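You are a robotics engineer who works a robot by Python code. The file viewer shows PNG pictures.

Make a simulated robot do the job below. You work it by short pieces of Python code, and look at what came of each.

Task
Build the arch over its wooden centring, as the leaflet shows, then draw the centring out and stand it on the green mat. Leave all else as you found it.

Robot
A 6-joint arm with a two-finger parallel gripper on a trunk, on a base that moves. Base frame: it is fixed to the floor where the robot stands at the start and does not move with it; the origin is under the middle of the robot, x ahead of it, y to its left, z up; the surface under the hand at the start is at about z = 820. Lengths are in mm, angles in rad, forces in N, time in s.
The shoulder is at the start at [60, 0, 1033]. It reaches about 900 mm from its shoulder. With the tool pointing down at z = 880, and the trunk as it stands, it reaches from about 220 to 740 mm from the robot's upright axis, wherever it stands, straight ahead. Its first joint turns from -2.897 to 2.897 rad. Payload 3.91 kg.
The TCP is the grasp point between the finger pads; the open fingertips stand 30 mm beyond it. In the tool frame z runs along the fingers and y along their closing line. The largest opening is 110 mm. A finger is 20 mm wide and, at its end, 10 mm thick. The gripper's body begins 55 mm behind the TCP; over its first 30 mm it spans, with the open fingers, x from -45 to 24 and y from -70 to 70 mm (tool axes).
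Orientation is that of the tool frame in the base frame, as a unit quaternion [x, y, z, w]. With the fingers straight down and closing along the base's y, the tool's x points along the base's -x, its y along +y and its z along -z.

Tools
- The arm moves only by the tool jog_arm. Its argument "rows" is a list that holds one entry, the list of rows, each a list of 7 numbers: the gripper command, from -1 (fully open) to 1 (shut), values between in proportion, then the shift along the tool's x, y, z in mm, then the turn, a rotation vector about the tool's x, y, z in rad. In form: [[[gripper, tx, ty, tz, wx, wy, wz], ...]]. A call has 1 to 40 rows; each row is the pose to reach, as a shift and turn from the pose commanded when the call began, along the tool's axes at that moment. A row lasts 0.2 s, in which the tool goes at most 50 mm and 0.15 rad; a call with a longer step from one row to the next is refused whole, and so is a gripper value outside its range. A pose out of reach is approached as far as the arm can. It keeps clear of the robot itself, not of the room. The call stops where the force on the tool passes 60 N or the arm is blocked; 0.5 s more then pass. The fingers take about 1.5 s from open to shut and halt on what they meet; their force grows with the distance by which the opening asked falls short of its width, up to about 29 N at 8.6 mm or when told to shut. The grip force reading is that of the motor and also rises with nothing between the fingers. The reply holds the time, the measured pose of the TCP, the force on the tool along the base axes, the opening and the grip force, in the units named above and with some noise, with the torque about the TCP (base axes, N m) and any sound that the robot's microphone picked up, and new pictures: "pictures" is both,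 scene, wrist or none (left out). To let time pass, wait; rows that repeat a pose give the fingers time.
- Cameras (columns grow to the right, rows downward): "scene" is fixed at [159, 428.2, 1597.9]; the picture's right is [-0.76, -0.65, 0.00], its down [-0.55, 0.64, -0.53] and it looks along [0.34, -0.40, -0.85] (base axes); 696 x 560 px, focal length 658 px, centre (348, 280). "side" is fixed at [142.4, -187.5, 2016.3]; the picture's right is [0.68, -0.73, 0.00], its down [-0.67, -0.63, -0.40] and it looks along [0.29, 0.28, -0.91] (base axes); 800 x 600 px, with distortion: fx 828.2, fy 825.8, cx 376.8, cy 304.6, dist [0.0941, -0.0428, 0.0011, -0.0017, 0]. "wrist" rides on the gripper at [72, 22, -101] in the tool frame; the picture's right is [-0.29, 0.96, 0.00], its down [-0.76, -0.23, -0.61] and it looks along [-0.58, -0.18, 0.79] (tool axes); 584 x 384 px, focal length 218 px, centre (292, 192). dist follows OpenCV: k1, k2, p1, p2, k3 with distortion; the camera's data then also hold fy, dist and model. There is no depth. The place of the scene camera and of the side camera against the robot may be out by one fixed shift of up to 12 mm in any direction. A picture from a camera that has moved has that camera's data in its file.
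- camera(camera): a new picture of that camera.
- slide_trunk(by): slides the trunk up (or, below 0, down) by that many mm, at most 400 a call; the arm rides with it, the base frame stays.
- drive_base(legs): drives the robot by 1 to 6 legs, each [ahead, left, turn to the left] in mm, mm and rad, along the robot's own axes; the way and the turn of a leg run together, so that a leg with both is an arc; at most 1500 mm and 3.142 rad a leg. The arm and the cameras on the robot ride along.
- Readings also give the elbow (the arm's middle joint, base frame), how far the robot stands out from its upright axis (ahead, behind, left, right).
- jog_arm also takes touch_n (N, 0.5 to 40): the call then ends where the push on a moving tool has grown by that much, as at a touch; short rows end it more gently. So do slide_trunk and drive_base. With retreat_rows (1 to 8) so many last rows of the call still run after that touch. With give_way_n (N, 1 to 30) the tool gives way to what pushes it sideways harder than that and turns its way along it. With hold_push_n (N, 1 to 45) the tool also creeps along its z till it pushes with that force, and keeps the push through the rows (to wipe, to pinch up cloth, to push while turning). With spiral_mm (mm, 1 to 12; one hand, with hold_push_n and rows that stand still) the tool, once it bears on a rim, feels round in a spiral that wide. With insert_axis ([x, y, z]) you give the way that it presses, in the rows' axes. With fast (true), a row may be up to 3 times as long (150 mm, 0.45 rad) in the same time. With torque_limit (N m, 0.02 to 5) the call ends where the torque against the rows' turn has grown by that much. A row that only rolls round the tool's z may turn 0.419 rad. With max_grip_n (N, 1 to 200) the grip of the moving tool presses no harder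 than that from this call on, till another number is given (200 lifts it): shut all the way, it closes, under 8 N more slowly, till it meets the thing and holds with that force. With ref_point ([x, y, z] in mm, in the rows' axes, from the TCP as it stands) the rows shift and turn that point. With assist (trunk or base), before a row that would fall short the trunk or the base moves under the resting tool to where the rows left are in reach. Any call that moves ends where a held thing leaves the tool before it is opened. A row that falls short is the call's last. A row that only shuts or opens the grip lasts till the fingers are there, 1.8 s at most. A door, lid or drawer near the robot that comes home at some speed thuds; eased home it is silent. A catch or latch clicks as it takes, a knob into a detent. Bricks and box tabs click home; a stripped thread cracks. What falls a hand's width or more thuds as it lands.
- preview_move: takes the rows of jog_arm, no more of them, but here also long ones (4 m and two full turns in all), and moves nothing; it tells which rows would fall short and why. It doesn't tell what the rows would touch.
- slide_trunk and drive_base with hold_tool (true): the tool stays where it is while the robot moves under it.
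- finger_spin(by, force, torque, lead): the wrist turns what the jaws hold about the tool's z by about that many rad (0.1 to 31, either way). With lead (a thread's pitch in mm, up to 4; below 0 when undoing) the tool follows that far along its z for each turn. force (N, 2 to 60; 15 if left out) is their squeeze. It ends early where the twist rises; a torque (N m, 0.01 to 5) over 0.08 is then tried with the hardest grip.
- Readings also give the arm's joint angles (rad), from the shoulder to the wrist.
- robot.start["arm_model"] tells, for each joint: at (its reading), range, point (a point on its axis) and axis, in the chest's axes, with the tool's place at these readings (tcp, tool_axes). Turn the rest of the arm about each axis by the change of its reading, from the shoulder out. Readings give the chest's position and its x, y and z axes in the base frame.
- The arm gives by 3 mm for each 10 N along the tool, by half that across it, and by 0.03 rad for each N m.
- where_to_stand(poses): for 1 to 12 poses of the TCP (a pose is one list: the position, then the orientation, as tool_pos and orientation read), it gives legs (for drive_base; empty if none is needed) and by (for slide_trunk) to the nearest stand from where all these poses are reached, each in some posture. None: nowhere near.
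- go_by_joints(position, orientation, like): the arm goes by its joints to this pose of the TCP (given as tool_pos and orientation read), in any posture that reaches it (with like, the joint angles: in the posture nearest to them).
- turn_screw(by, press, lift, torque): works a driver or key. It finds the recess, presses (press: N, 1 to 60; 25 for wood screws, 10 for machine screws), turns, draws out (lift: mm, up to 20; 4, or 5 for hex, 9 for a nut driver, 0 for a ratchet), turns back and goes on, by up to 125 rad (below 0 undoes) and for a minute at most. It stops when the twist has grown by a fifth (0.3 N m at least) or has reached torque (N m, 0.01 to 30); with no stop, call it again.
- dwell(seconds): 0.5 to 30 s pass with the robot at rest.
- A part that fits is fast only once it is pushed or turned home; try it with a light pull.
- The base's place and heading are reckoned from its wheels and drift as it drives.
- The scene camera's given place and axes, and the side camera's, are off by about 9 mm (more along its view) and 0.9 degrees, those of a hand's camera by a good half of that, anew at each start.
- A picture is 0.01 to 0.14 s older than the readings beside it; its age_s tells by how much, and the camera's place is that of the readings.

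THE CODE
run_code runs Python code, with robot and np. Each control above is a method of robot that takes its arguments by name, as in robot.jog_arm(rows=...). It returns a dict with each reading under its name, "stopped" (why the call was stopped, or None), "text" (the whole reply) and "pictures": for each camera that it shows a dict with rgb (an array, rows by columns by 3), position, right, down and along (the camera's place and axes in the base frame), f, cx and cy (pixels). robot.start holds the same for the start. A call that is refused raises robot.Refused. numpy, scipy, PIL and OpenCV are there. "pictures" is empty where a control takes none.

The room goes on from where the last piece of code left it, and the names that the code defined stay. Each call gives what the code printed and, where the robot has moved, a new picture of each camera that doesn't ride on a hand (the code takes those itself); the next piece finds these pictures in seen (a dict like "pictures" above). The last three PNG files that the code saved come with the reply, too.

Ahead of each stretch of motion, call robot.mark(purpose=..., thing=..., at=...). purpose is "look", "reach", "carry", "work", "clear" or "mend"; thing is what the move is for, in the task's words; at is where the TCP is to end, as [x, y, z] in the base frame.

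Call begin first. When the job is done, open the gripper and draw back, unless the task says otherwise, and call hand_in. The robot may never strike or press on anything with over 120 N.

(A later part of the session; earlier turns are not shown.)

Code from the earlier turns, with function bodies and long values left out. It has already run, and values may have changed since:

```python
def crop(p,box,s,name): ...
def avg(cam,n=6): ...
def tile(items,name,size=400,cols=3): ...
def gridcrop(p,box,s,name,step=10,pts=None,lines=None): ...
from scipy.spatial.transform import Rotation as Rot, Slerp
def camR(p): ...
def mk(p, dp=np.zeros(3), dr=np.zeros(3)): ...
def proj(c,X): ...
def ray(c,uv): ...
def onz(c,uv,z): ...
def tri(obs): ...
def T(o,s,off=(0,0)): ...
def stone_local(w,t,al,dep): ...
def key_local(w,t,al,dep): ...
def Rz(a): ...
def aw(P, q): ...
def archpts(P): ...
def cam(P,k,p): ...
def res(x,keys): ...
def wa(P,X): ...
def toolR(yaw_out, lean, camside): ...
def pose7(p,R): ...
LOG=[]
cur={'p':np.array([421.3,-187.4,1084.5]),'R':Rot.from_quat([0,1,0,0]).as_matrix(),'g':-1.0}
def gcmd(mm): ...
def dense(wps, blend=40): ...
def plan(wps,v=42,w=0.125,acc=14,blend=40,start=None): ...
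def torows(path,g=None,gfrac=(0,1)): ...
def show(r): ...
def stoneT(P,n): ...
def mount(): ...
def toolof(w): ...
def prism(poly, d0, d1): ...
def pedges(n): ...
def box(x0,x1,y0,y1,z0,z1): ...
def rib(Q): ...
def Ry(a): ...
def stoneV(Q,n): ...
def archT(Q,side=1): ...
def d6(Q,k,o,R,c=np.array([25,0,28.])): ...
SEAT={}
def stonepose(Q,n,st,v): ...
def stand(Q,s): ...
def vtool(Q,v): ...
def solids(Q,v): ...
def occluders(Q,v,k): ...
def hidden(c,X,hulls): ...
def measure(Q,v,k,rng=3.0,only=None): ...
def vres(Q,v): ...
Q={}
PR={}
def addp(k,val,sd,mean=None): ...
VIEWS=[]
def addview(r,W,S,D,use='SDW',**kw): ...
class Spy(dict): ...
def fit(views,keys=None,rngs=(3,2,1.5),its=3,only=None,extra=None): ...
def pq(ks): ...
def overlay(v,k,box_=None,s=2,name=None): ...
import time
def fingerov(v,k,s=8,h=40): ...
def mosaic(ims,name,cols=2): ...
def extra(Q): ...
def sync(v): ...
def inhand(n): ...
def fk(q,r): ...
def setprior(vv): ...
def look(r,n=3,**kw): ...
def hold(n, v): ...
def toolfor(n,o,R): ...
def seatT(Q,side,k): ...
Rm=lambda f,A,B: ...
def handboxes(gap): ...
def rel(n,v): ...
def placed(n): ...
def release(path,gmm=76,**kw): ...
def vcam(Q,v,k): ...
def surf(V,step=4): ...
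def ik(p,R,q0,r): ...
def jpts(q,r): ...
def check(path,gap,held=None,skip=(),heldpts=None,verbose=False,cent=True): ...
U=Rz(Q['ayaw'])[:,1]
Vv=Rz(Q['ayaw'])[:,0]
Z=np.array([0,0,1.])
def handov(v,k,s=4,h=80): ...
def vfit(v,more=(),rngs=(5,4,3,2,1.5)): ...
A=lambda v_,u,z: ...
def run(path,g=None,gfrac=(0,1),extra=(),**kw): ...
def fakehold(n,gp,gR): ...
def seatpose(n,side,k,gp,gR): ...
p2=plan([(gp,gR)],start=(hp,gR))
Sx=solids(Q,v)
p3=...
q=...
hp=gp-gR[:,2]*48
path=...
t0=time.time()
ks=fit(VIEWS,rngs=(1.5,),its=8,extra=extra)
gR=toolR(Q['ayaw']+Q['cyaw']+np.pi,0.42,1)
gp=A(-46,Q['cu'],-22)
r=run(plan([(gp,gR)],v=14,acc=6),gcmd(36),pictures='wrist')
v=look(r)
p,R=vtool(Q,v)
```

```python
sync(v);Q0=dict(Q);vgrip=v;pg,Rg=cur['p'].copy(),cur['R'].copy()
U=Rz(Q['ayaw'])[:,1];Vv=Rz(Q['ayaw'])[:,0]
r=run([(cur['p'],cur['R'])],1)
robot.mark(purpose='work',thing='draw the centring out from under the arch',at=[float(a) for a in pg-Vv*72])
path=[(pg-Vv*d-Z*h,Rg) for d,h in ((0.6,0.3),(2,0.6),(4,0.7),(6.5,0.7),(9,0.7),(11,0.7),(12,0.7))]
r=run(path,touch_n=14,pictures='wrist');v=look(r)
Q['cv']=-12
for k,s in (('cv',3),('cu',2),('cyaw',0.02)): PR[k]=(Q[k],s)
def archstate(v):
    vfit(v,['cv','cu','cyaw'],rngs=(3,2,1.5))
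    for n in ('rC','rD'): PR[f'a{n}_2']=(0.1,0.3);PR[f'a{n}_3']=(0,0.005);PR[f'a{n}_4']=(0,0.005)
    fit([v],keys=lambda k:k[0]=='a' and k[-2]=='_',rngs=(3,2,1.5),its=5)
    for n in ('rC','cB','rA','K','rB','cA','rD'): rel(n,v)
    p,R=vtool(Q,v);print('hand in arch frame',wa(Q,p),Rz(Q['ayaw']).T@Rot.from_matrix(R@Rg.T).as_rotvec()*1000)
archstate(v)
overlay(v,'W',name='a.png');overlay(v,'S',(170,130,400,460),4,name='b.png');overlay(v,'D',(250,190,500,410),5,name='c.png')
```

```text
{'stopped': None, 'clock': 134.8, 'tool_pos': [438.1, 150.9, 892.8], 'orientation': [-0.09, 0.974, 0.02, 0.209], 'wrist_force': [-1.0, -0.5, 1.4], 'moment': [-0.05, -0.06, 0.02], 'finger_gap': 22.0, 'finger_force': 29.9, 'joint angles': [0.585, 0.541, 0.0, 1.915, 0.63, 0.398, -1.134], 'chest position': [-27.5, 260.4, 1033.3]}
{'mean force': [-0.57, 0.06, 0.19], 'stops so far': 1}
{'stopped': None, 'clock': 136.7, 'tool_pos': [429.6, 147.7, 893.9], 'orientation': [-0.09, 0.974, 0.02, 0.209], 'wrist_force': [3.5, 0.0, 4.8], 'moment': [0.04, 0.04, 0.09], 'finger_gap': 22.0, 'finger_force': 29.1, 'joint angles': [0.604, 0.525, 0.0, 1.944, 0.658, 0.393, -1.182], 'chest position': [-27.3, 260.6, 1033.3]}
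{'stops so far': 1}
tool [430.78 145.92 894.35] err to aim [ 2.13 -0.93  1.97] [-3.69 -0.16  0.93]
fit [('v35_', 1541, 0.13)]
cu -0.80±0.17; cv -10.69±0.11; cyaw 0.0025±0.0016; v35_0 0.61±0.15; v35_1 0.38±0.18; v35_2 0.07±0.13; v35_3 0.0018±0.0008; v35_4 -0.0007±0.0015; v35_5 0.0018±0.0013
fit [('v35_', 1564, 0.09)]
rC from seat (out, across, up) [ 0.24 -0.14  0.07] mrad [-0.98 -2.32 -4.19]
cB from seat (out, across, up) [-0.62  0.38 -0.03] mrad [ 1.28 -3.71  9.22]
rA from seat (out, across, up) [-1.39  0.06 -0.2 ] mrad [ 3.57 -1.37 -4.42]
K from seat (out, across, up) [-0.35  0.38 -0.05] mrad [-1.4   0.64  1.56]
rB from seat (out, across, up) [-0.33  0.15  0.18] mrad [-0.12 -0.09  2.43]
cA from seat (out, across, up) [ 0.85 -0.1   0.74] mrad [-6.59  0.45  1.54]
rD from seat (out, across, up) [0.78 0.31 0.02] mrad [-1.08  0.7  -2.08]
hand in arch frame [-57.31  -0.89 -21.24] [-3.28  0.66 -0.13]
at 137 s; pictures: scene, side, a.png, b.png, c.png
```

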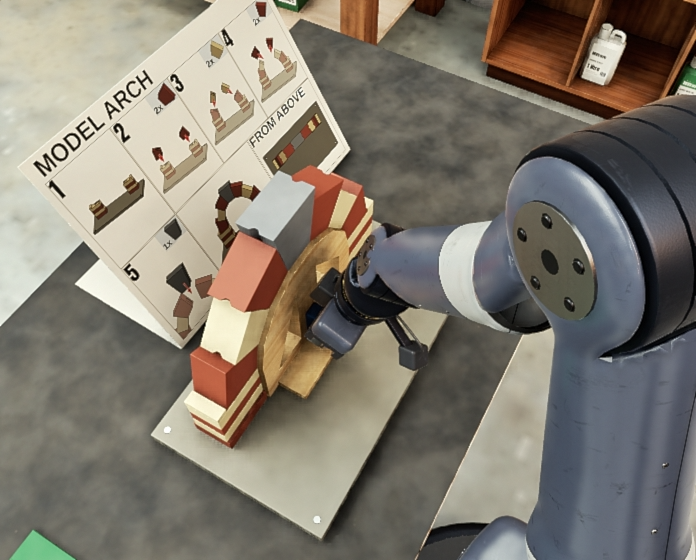

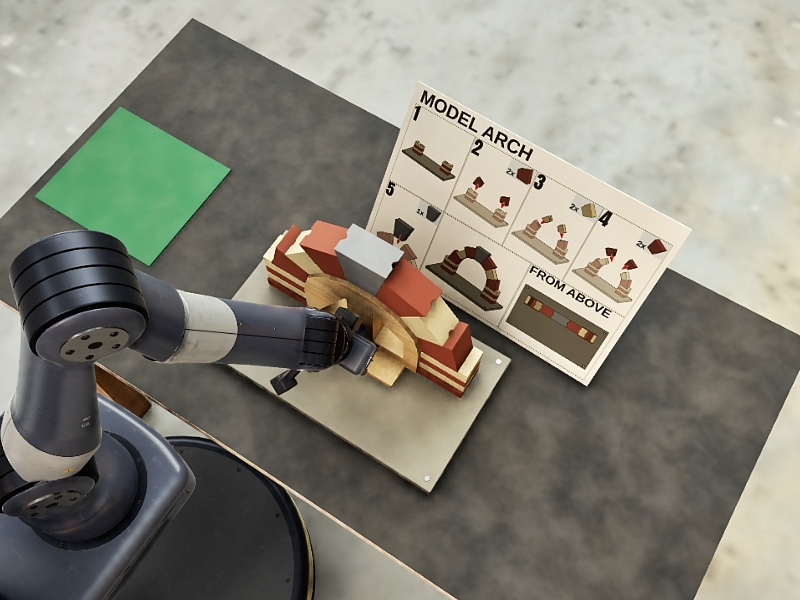

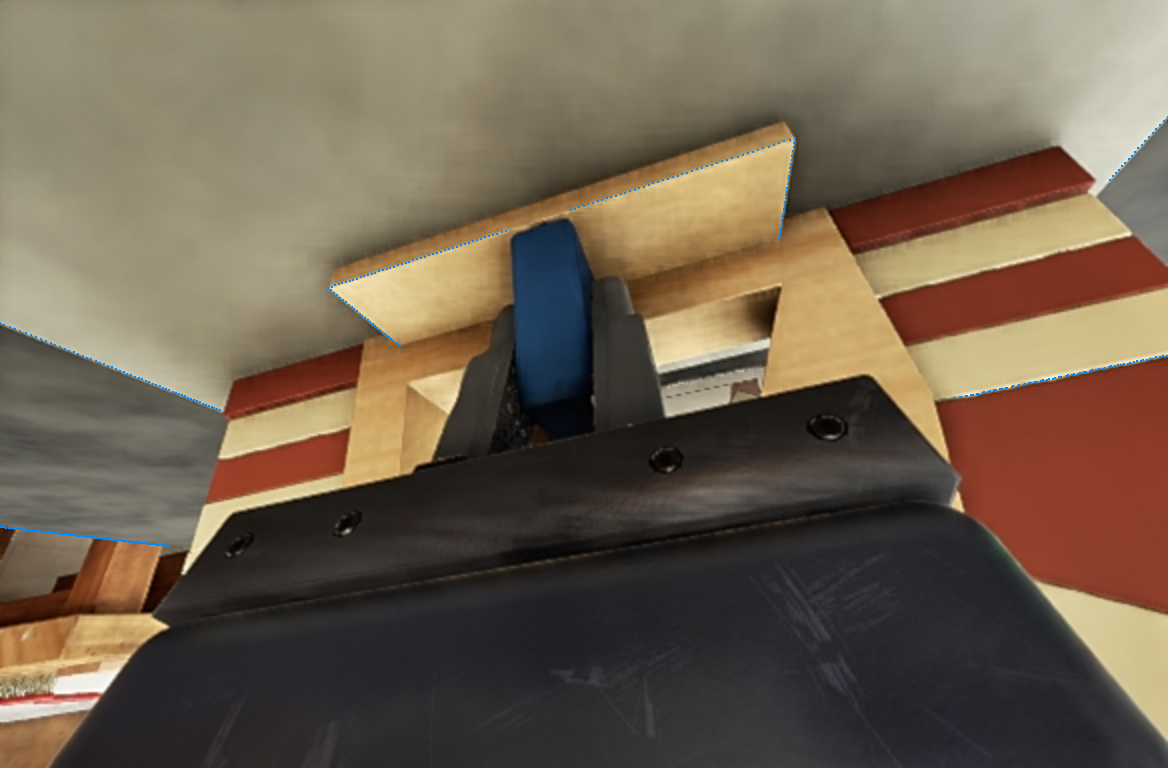

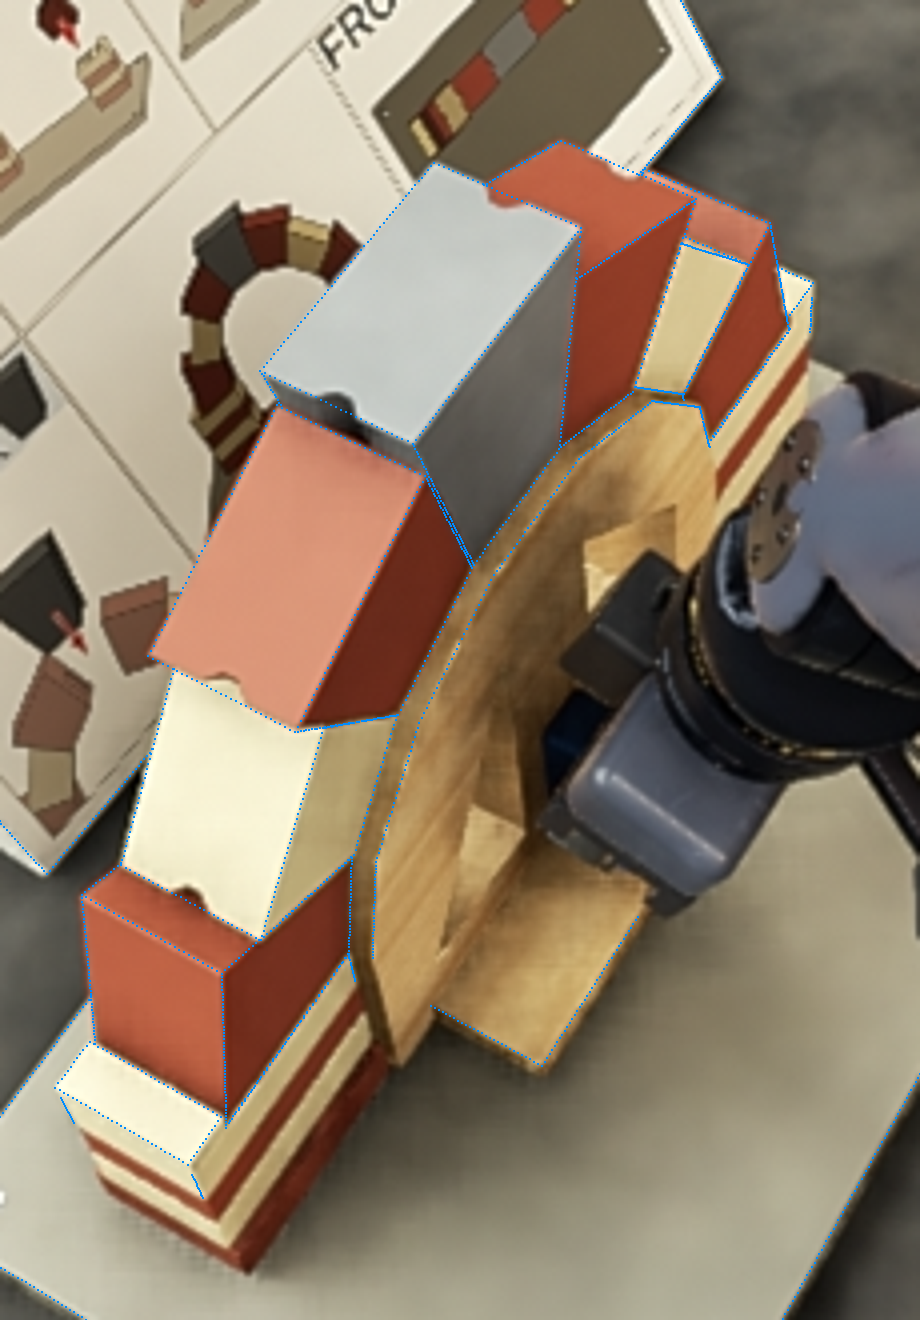

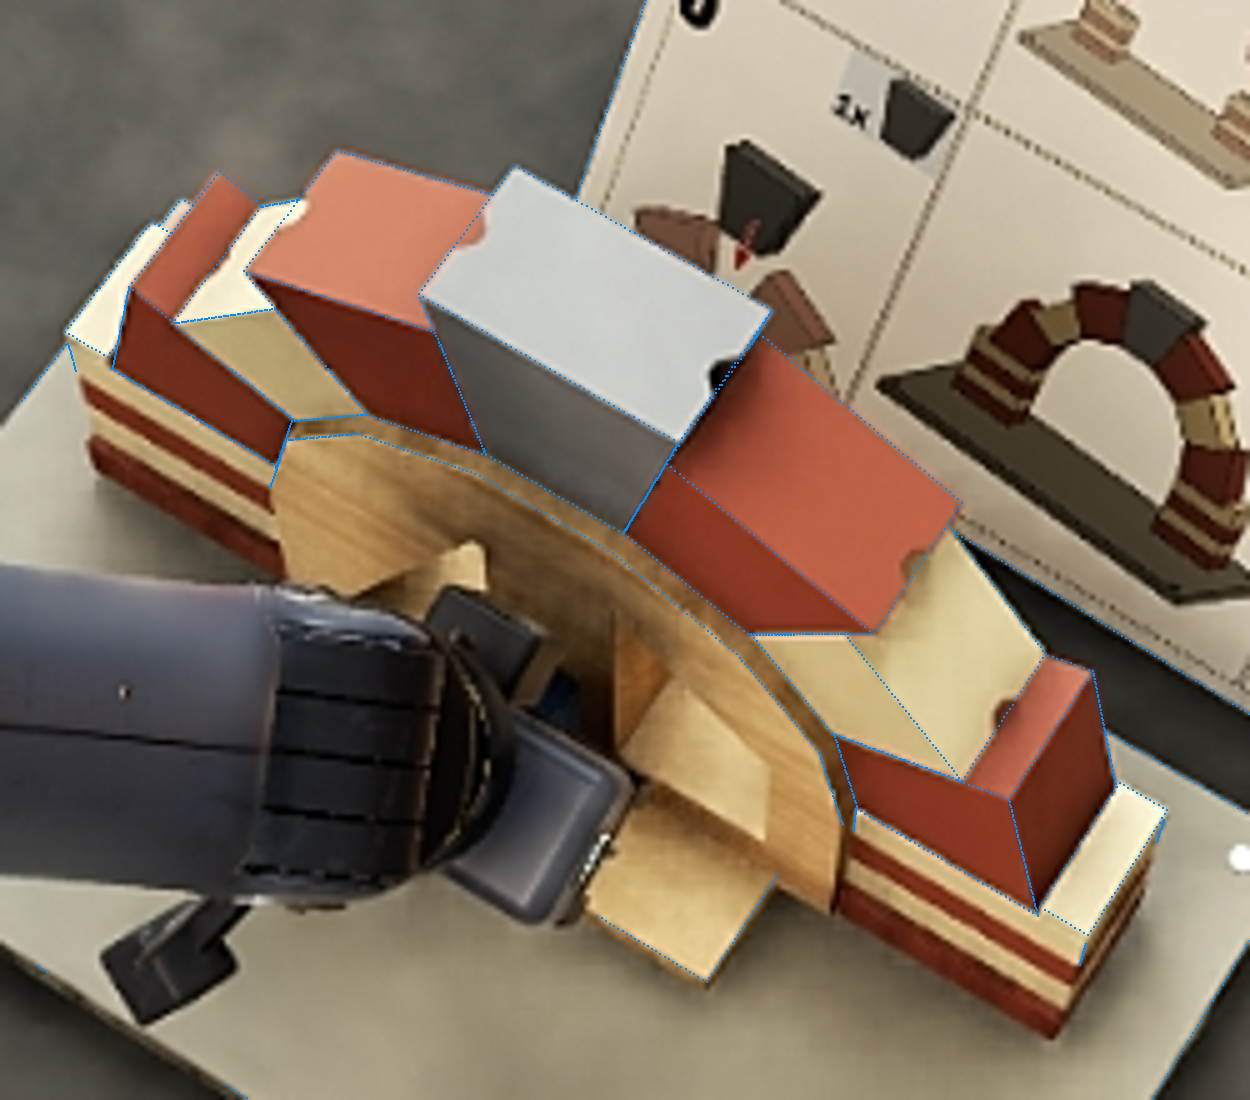

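```python
ds=[13,15,17.5,20.5,23.5,26.5,29.5,32.5,35.5,38.5,41.5,44.5,48,53,59,65,70,73,74]
path=[(pg-Vv*d-Z*0.7+U*min(0.35,(d-12)*0.04),Rg) for d in ds]
r=run(path,touch_n=14,pictures='wrist');v=look(r)
p,R=vtool(Q,v);Q['cv']=wa(Q,p)[0]+46.6;PR['cv']=(Q['cv'],3)
archstate(v)
overlay(v,'W',name='a.png');overlay(v,'S',(170,130,450,460),4,name='b.png');overlay(v,'D',(230,190,500,430),5,name='c.png')
```

```text
{'stopped': None, 'clock': 140.8, 'tool_pos': [366.9, 137.6, 893.5], 'orientation': [-0.09, 0.974, 0.019, 0.209], 'wrist_force': [3.1, 1.0, 2.6], 'moment': [-0.23, 0.11, 0.1], 'finger_gap': 22.0, 'finger_force': 28.2, 'joint angles': [0.719, 0.438, 0.0, 2.103, 0.803, 0.386, -1.438], 'chest position': [-27.4, 260.5, 1033.3]}
{'stops so far': 1}
tool [369.22 136.21 894.1 ] err to aim [1.62 0.2  1.72] [-4.47  0.47  0.23]
fit [('v36_', 1733, 0.09)]
cu 0.43±0.15; cv -72.69±0.06; cyaw 0.0014±0.0012; v36_0 1.52±0.08; v36_1 0.29±0.16; v36_2 -0.08±0.11; v36_3 0.0016±0.0006; v36_4 -0.0007±0.0011; v36_5 0.0014±0.0007
fit [('v36_', 1735, 0.08)]
rC from seat (out, across, up) [ 0.38 -0.14  0.07] mrad [-0.8  -3.27 -2.95]
cB from seat (out, across, up) [-0.48  0.39 -0.06] mrad [ 0.42 -2.27  4.05]
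rA from seat (out, across, up) [-1.22  0.09 -0.35] mrad [ 3.96 -4.82 -1.95]
K from seat (out, across, up) [-0.32  0.47 -0.33] mrad [3.22 2.15 0.85]
rB from seat (out, across, up) [-0.53  0.24 -0.3 ] mrad [0.83 5.03 1.57]
cA from seat (out, across, up) [0.69 0.03 0.4 ] mrad [-4.59  0.99  2.07]
rD from seat (out, across, up) [0.83 0.26 0.06] mrad [-1.45  0.35 -1.09]
hand in arch frame [-119.39    0.43  -21.4 ] [-4.36  1.15 -0.5 ]
at 141 s; pictures: scene, side, a.png, b.png, c.png
```

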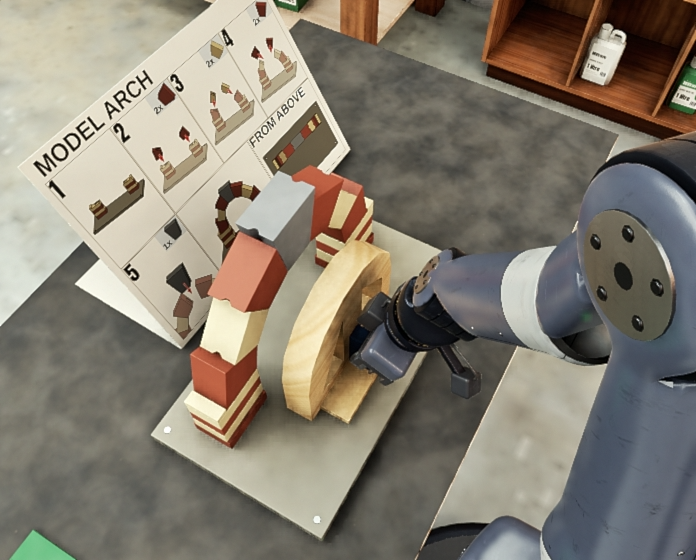

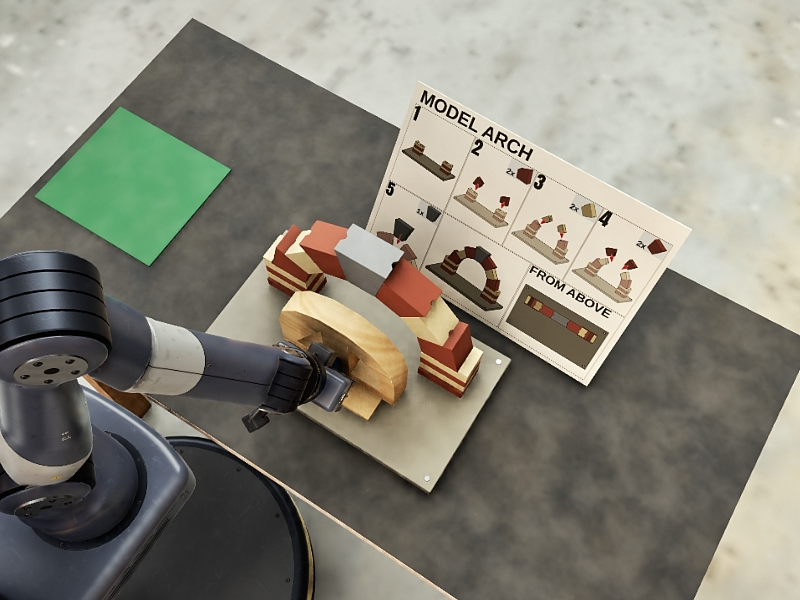

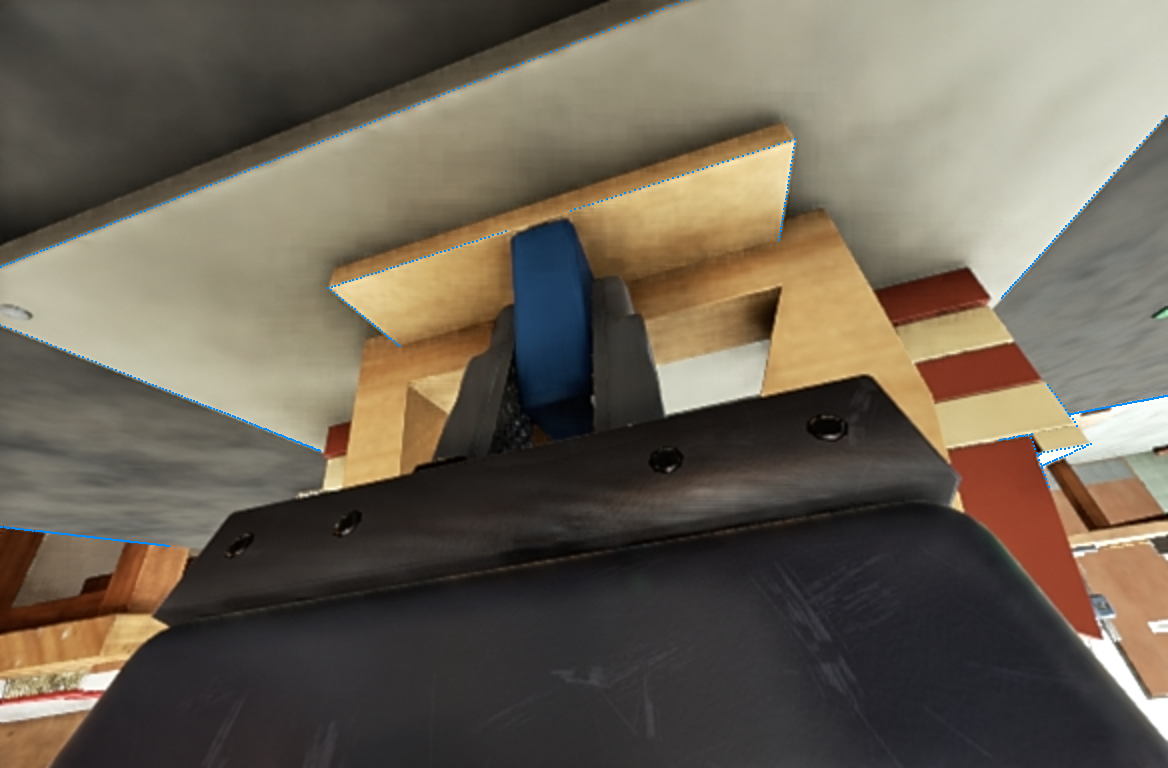

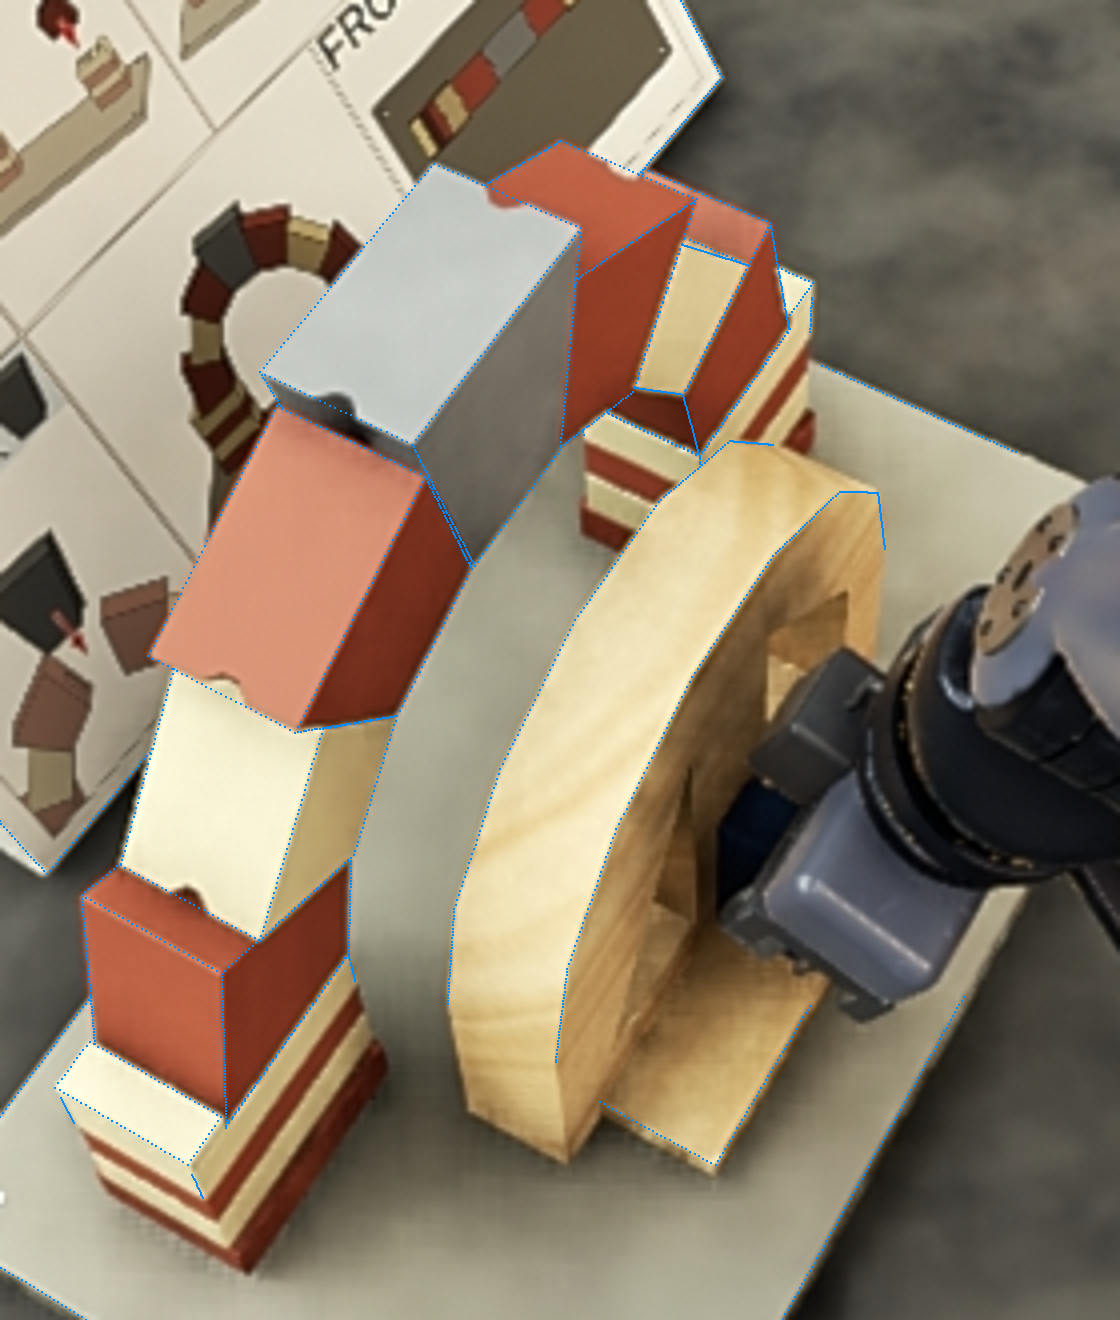

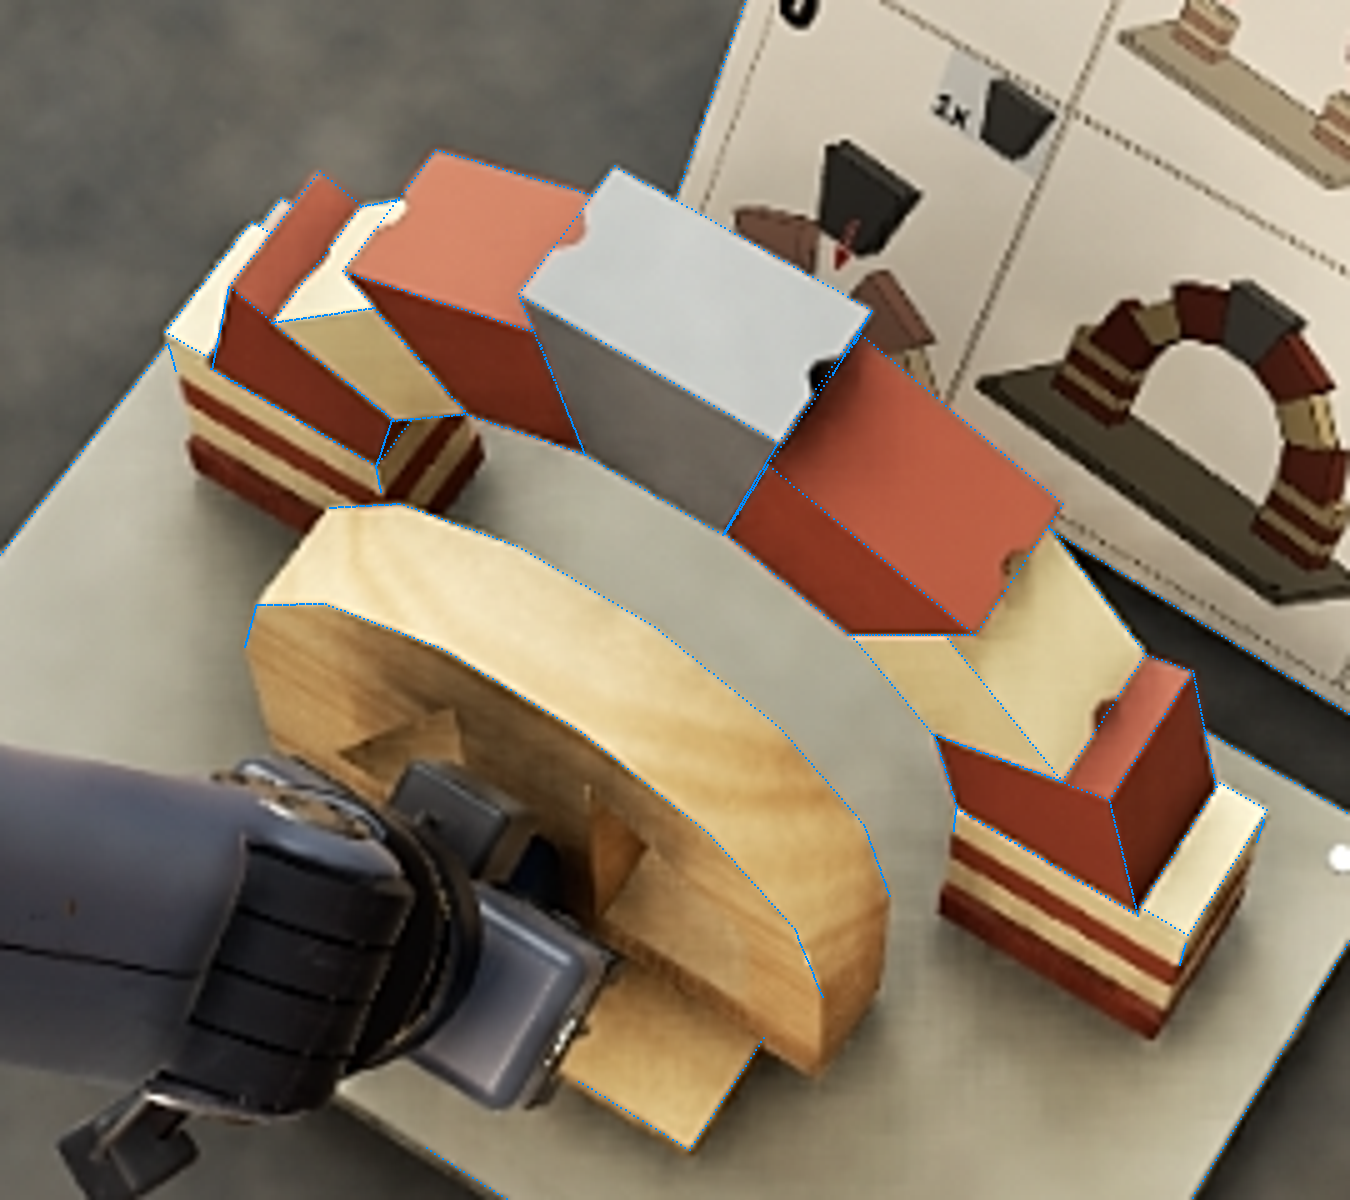

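```python
vfree=v;ph,Rh_=vtool(Q,v);hz=wa(Q,ph)[2]-(Q['zp']-Q['zt']);hv=wa(Q,ph)[0]-Q['cv'];print(hz,hv)
cD=vcam(Q,v,'D');mat=np.array([wa(Q,onz(cD,uv,Q['ztab']+2)) for uv in [(121,107),(231,171),(149,265),(35,197)]]);mc=mat.mean(0);print(mat,mc)
fp=A(mc[0]+12+hv,mc[1],mc[2]+hz)
robot.mark(purpose='carry',thing='centring to the green mat',at=[float(a) for a in fp])
r=run(plan([(cur['p']+Z*15-Vv*10,cur['R'])],v=8,acc=5),pictures='wrist');v=look(r,cent=False)
print(r['text'])
d=np.abs(v['W']['rgb'].astype(int)-vfree['W']['rgb']).sum(2)
mosaic([gridcrop(vfree['W'],(140,40,500,240),3,None),gridcrop(v['W'],(140,40,500,240),3,None)],'a.png',cols=1)
```

```text
59.7057273149137 -46.70630809914361
[[119.44 599.   -94.07]
 [117.24 359.74 -94.07]
 [-98.07 362.69 -94.07]
 [-99.67 599.22 -94.07]] [  9.73 480.16 -94.07]
{'stopped': None, 'clock': 142.7, 'tool_pos': [357.5, 137.1, 907.5], 'orientation': [-0.09, 0.974, 0.019, 0.206], 'wrist_force': [0.6, 0.1, -4.7], 'moment': [-0.06, 0.17, 0.03], 'finger_gap': 22.0, 'finger_force': 29.5, 'joint angles': [0.738, 0.382, 0.0, 2.114, 0.721, 0.426, -1.367], 'chest position': [-27.3, 260.4, 1033.3]}
{'stops so far': 1}
tool [359.97 135.14 907.64] err to aim [2.2  0.93 0.26] [-6.02  6.26  0.1 ]
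clock: 142.7
tool_pos: [357.5, 137.1, 907.5]
orientation: [-0.09, 0.974, 0.019, 0.206]
wrist_force: [0.6, 0.1, -4.7]
moment: [-0.06, 0.17, 0.03]
finger_gap: 22.0
finger_force: 29.5
joint angles: [0.738, 0.382, 0.0, 2.114, 0.721, 0.426, -1.367]
elbow: [125.0, 214.5, 1384.1]
joints allow a turn about the tool's z of: [4.363, -1.571]
trunk travel left (down, up): [-473.0, 117.0]
robot x, y, heading: [-28.5, 260.3, 0.19]
stands out: [376.0, 296.0, 296.0, 296.0]
chest position: [-27.3, 260.4, 1033.3]
chest axes: [[0.9827, 0.1852, -0.0005], [-0.1852, 0.9827, 0.0001], [0.0005, 0.0, 1.0]]
stops so far: 1
at 143 s; pictures: scene, side, a.png
```

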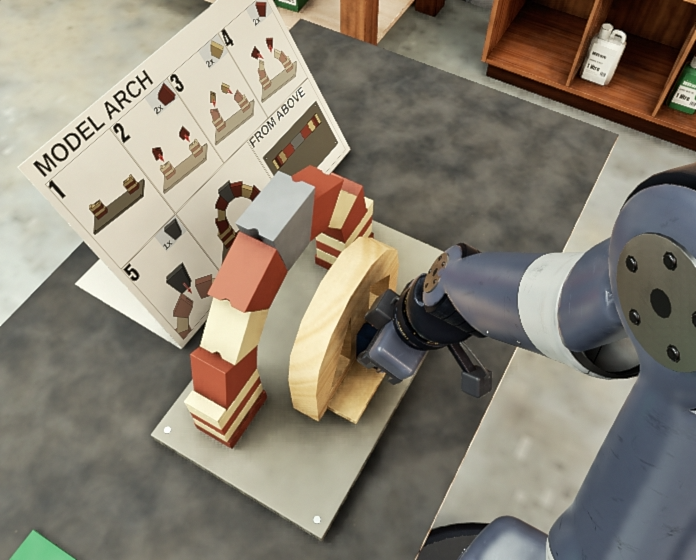

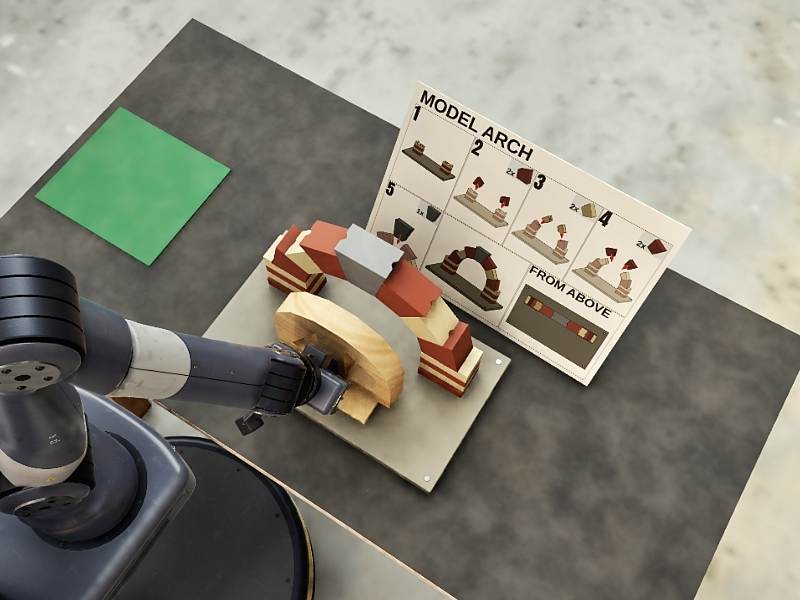

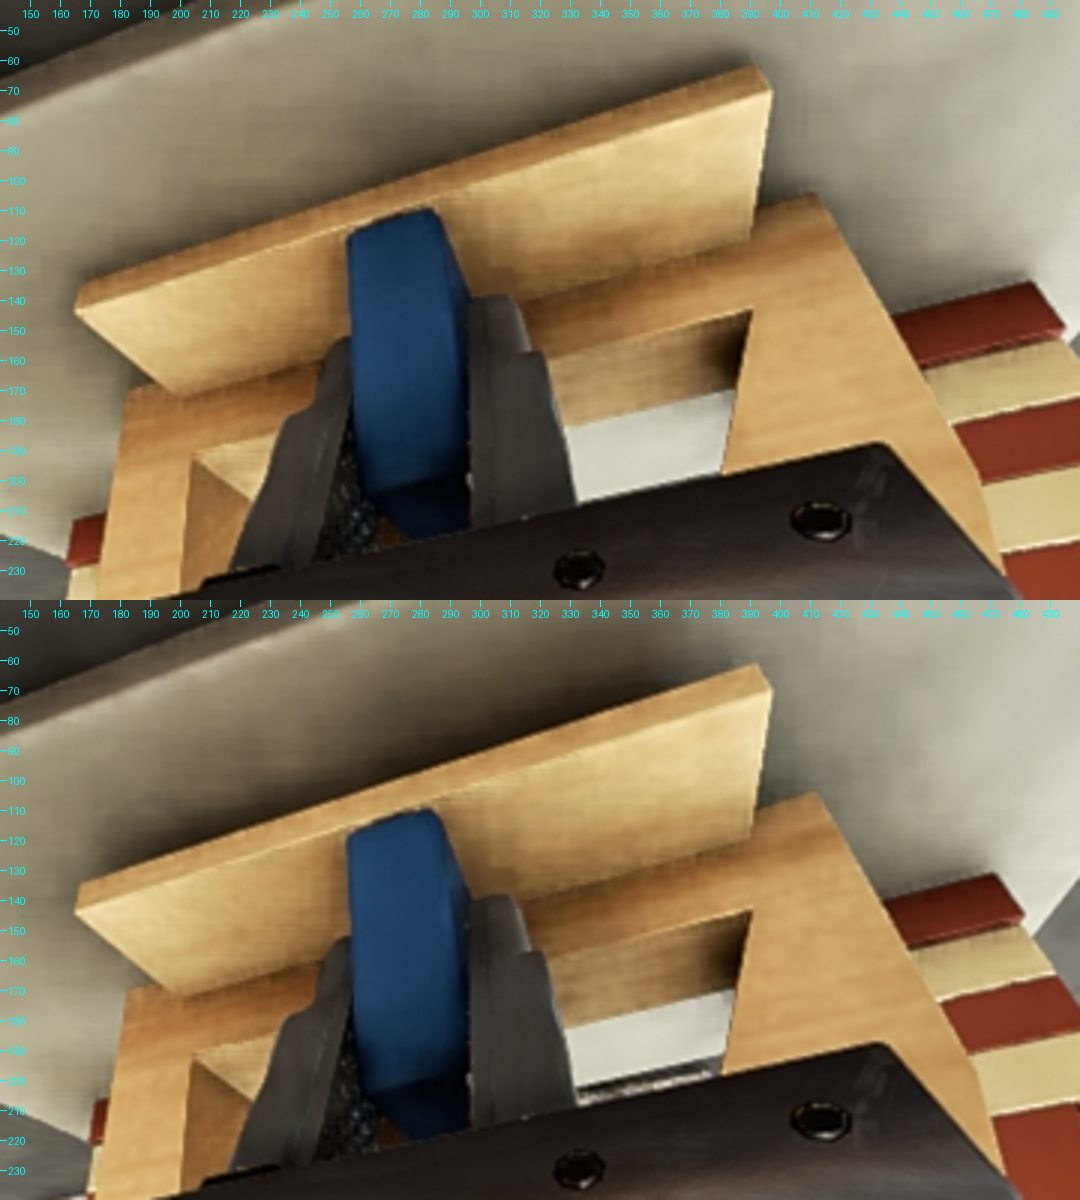

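```python
Sx=solids(Q,vfree);cp=(np.concatenate([surf(Sx[n][0],5) for n in ('cent','foot')])-ph)@Rh_
R0_=cur['R']
path=plan([(A(-128,60,48),R0_,50),(A(-126,305,55),R0_,60),(fp+Z*55-U*10,R0_,35),(fp+Z*12,R0_)],v=34,acc=8)
check(path,22,heldpts=cp,cent=False,verbose=['held'])
```

```text
held (16.2, 'plate', 0.5) held (24.0, 'plate', 1.5) held (37.0, 'plate', 2.5) held (38.9, 'plow1', 3.5) held (38.5, 'plow1', 4.5) held (38.8, 'plow1', 5.5) held (38.6, 'plow1', 6.5) held (38.5, 'plow1', 7.5) held (38.4, 'plow1', 8.5) held (38.5, 'plow1', 9.5) held (36.3, 'plow1', 10.5) held (41.7, 'plow1', 11.5) held (62.9, 'plow1', 12.5) held (78.0, 'table', 13.5) held (72.2, 'table', 14.5) held (66.4, 'table', 15.5) held (60.0, 'table', 16.5) held (46.2, 'table', 17.5) held (28.5, 'table', 18.5) held (17.3, 'table', 19.5) held (13.6, 'table', 20.5) 
rows 21 {'fingers': (42.1, 'table', 20.5), 'body': (92.2, 'rA', 5.5), 'cam': (115.5, 'table', 20.5), 'held': (13.6, 'table', 20.5), 'fore': (150.1, 'K', 0.0), 'upper': (152.7, 'table', 0.0)} ikerr 0.0000 
 qmin [-0.73  0.04  0.    1.66 -0.55  0.42 -1.39] qmax [0.74 0.68 0.   2.26 0.74 0.6  1.17] max dq/row [0.15 0.08 0.   0.1  0.15 0.03 0.28]
every row is in reach
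at 143 s; pictures: scene, side
```

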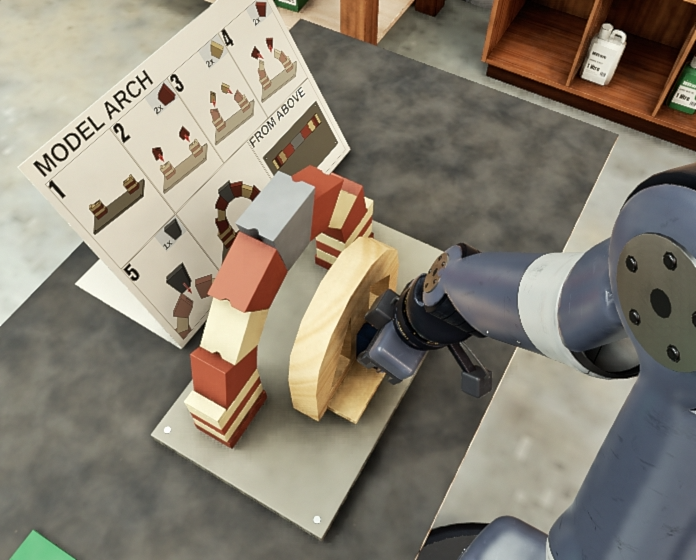

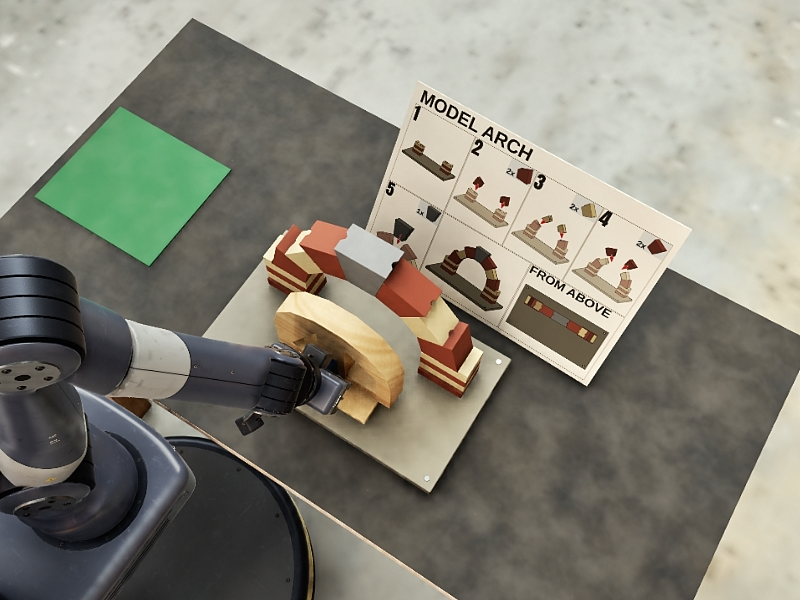

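```python
path=plan([(A(-128,60,48),R0_,50),(A(-128,315,55),R0_,50),(fp+Z*55-U*10,R0_,35),(fp+Z*12,R0_)],v=30,acc=8)
r=run(path,pictures='wrist');v=look(r,cent=False);vfit(v)
p,R=vtool(Q,v);print('hand',wa(Q,p),'aim',wa(Q,fp),Rz(Q['ayaw']).T@Rot.from_matrix(R@Rh_.T).as_rotvec()*1000)
overlay(v,'W',name='a.png')
```

```text
{'stopped': None, 'clock': 148.4, 'tool_pos': [373.2, 626.9, 890.6], 'orientation': [-0.09, 0.974, 0.019, 0.206], 'wrist_force': [-0.7, 0.1, -4.2], 'moment': [-0.05, 0.14, 0.03], 'finger_gap': 22.0, 'finger_force': 28.9, 'joint angles': [-0.735, 0.682, 0.0, 1.656, -0.545, 0.552, 1.168], 'chest position': [-26.0, 261.1, 1032.8]}
{'stops so far': 1}
tool [376.37 625.61 890.97] err to aim [ 1.43  0.54 -1.54] [-5.5   6.45 -0.37]
fit [('v38_', 1434, 0.08)]
v38_0 -0.42±0.43; v38_1 -0.54±0.39; v38_2 -0.64±0.27; v38_3 0.0016±0.0013; v38_4 -0.0019±0.0017; v38_5 0.0000±0.0012
hand [-23.6  480.63 -23.75] aim [-24.97 480.16 -34.37] [0.53 6.51 0.1 ]
at 148 s; pictures: scene, side, a.png
```

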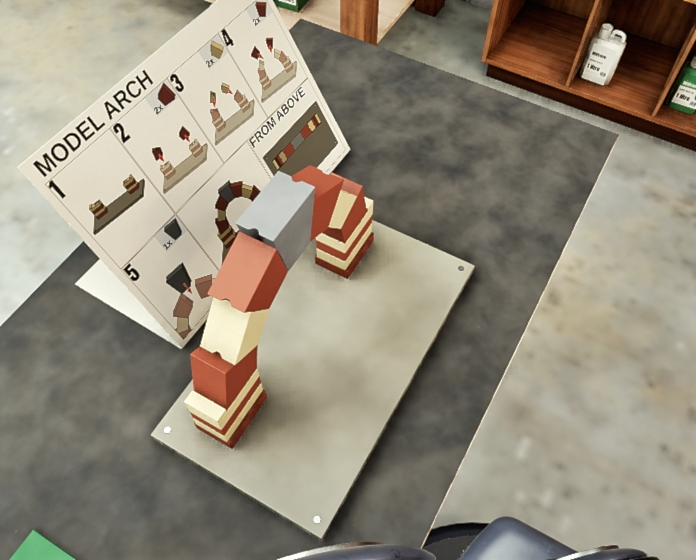

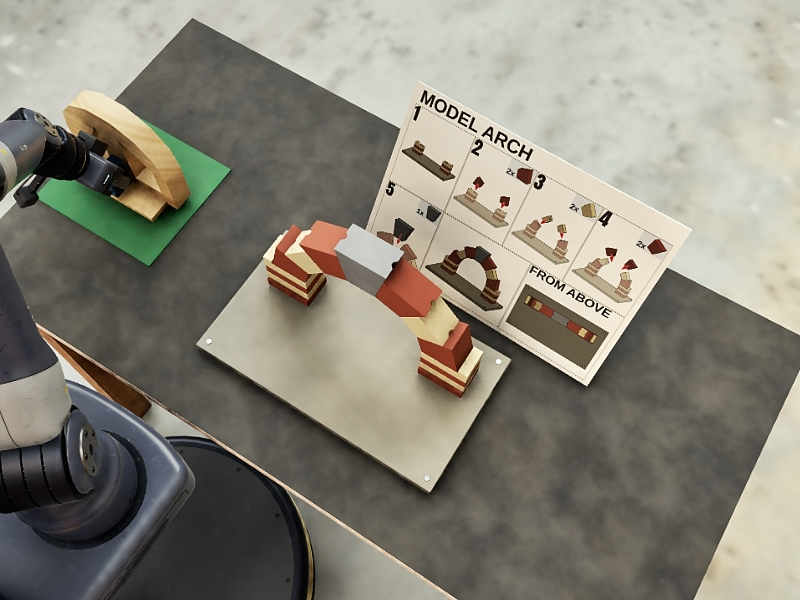

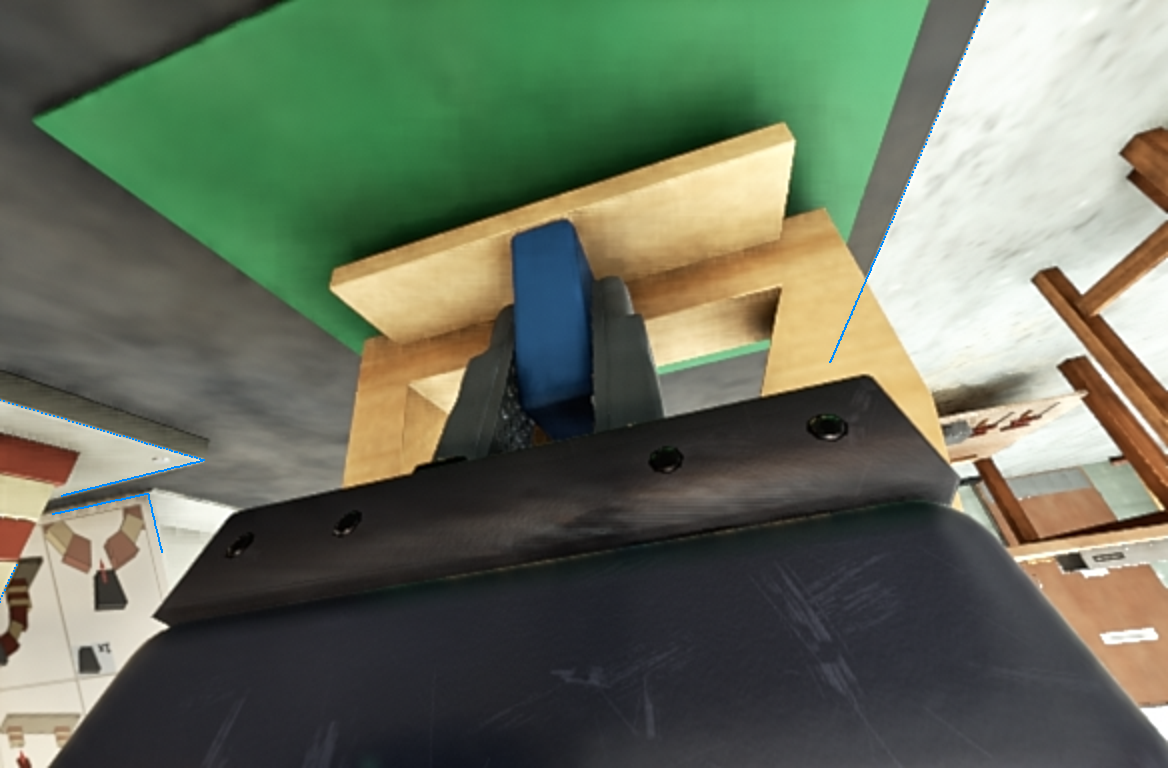

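```python
p0=cur['p'].copy()
r=run([(p0-Z*h,cur['R']) for h in (1.5,4.5,7.5,9.5,11,12.2,13.2)],touch_n=7,pictures='wrist');v=look(r,cent=False);vfit(v)
p,R=vtool(Q,v);print('hand',wa(Q,p),'aim',wa(Q,fp))
overlay(v,'W',name='a.png')
```

```text
{'stopped': "stopped in row 7: the force on the tool changed by as much as was asked; the commanded pose now lies on the row's line, as far along as the tool got", 'clock': 150.5, 'tool_pos': [372.0, 627.7, 879.6], 'orientation': [-0.091, 0.974, 0.02, 0.207], 'wrist_force': [-0.5, 0.7, -1.7], 'moment': [0.06, 0.11, 0.01], 'finger_gap': 22.0, 'finger_force': 29.3, 'joint angles': [-0.737, 0.703, 0.0, 1.662, -0.571, 0.529, 1.199], 'chest position': [-26.1, 261.0, 1032.8]}
{'stops so far': 1, 'stopped in row 7': "the force on the tool changed by as much as was asked; the commanded pose now lies on the row's line, as far along as the tool got"}
of 7 rows
tool [375.47 625.75 880.56] err to aim [-0.13  0.03  0.96] [-0.12  0.89 -0.2 ]
fit [('v39_', 1429, 0.08)]
v39_0 -0.13±0.49; v39_1 0.30±0.39; v39_2 -1.07±0.28; v39_3 0.0009±0.0013; v39_4 -0.0016±0.0018; v39_5 0.0004±0.0012
hand [-24.59 481.12 -33.56] aim [-24.97 480.16 -34.37]
at 150 s; pictures: scene, side, a.png
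```

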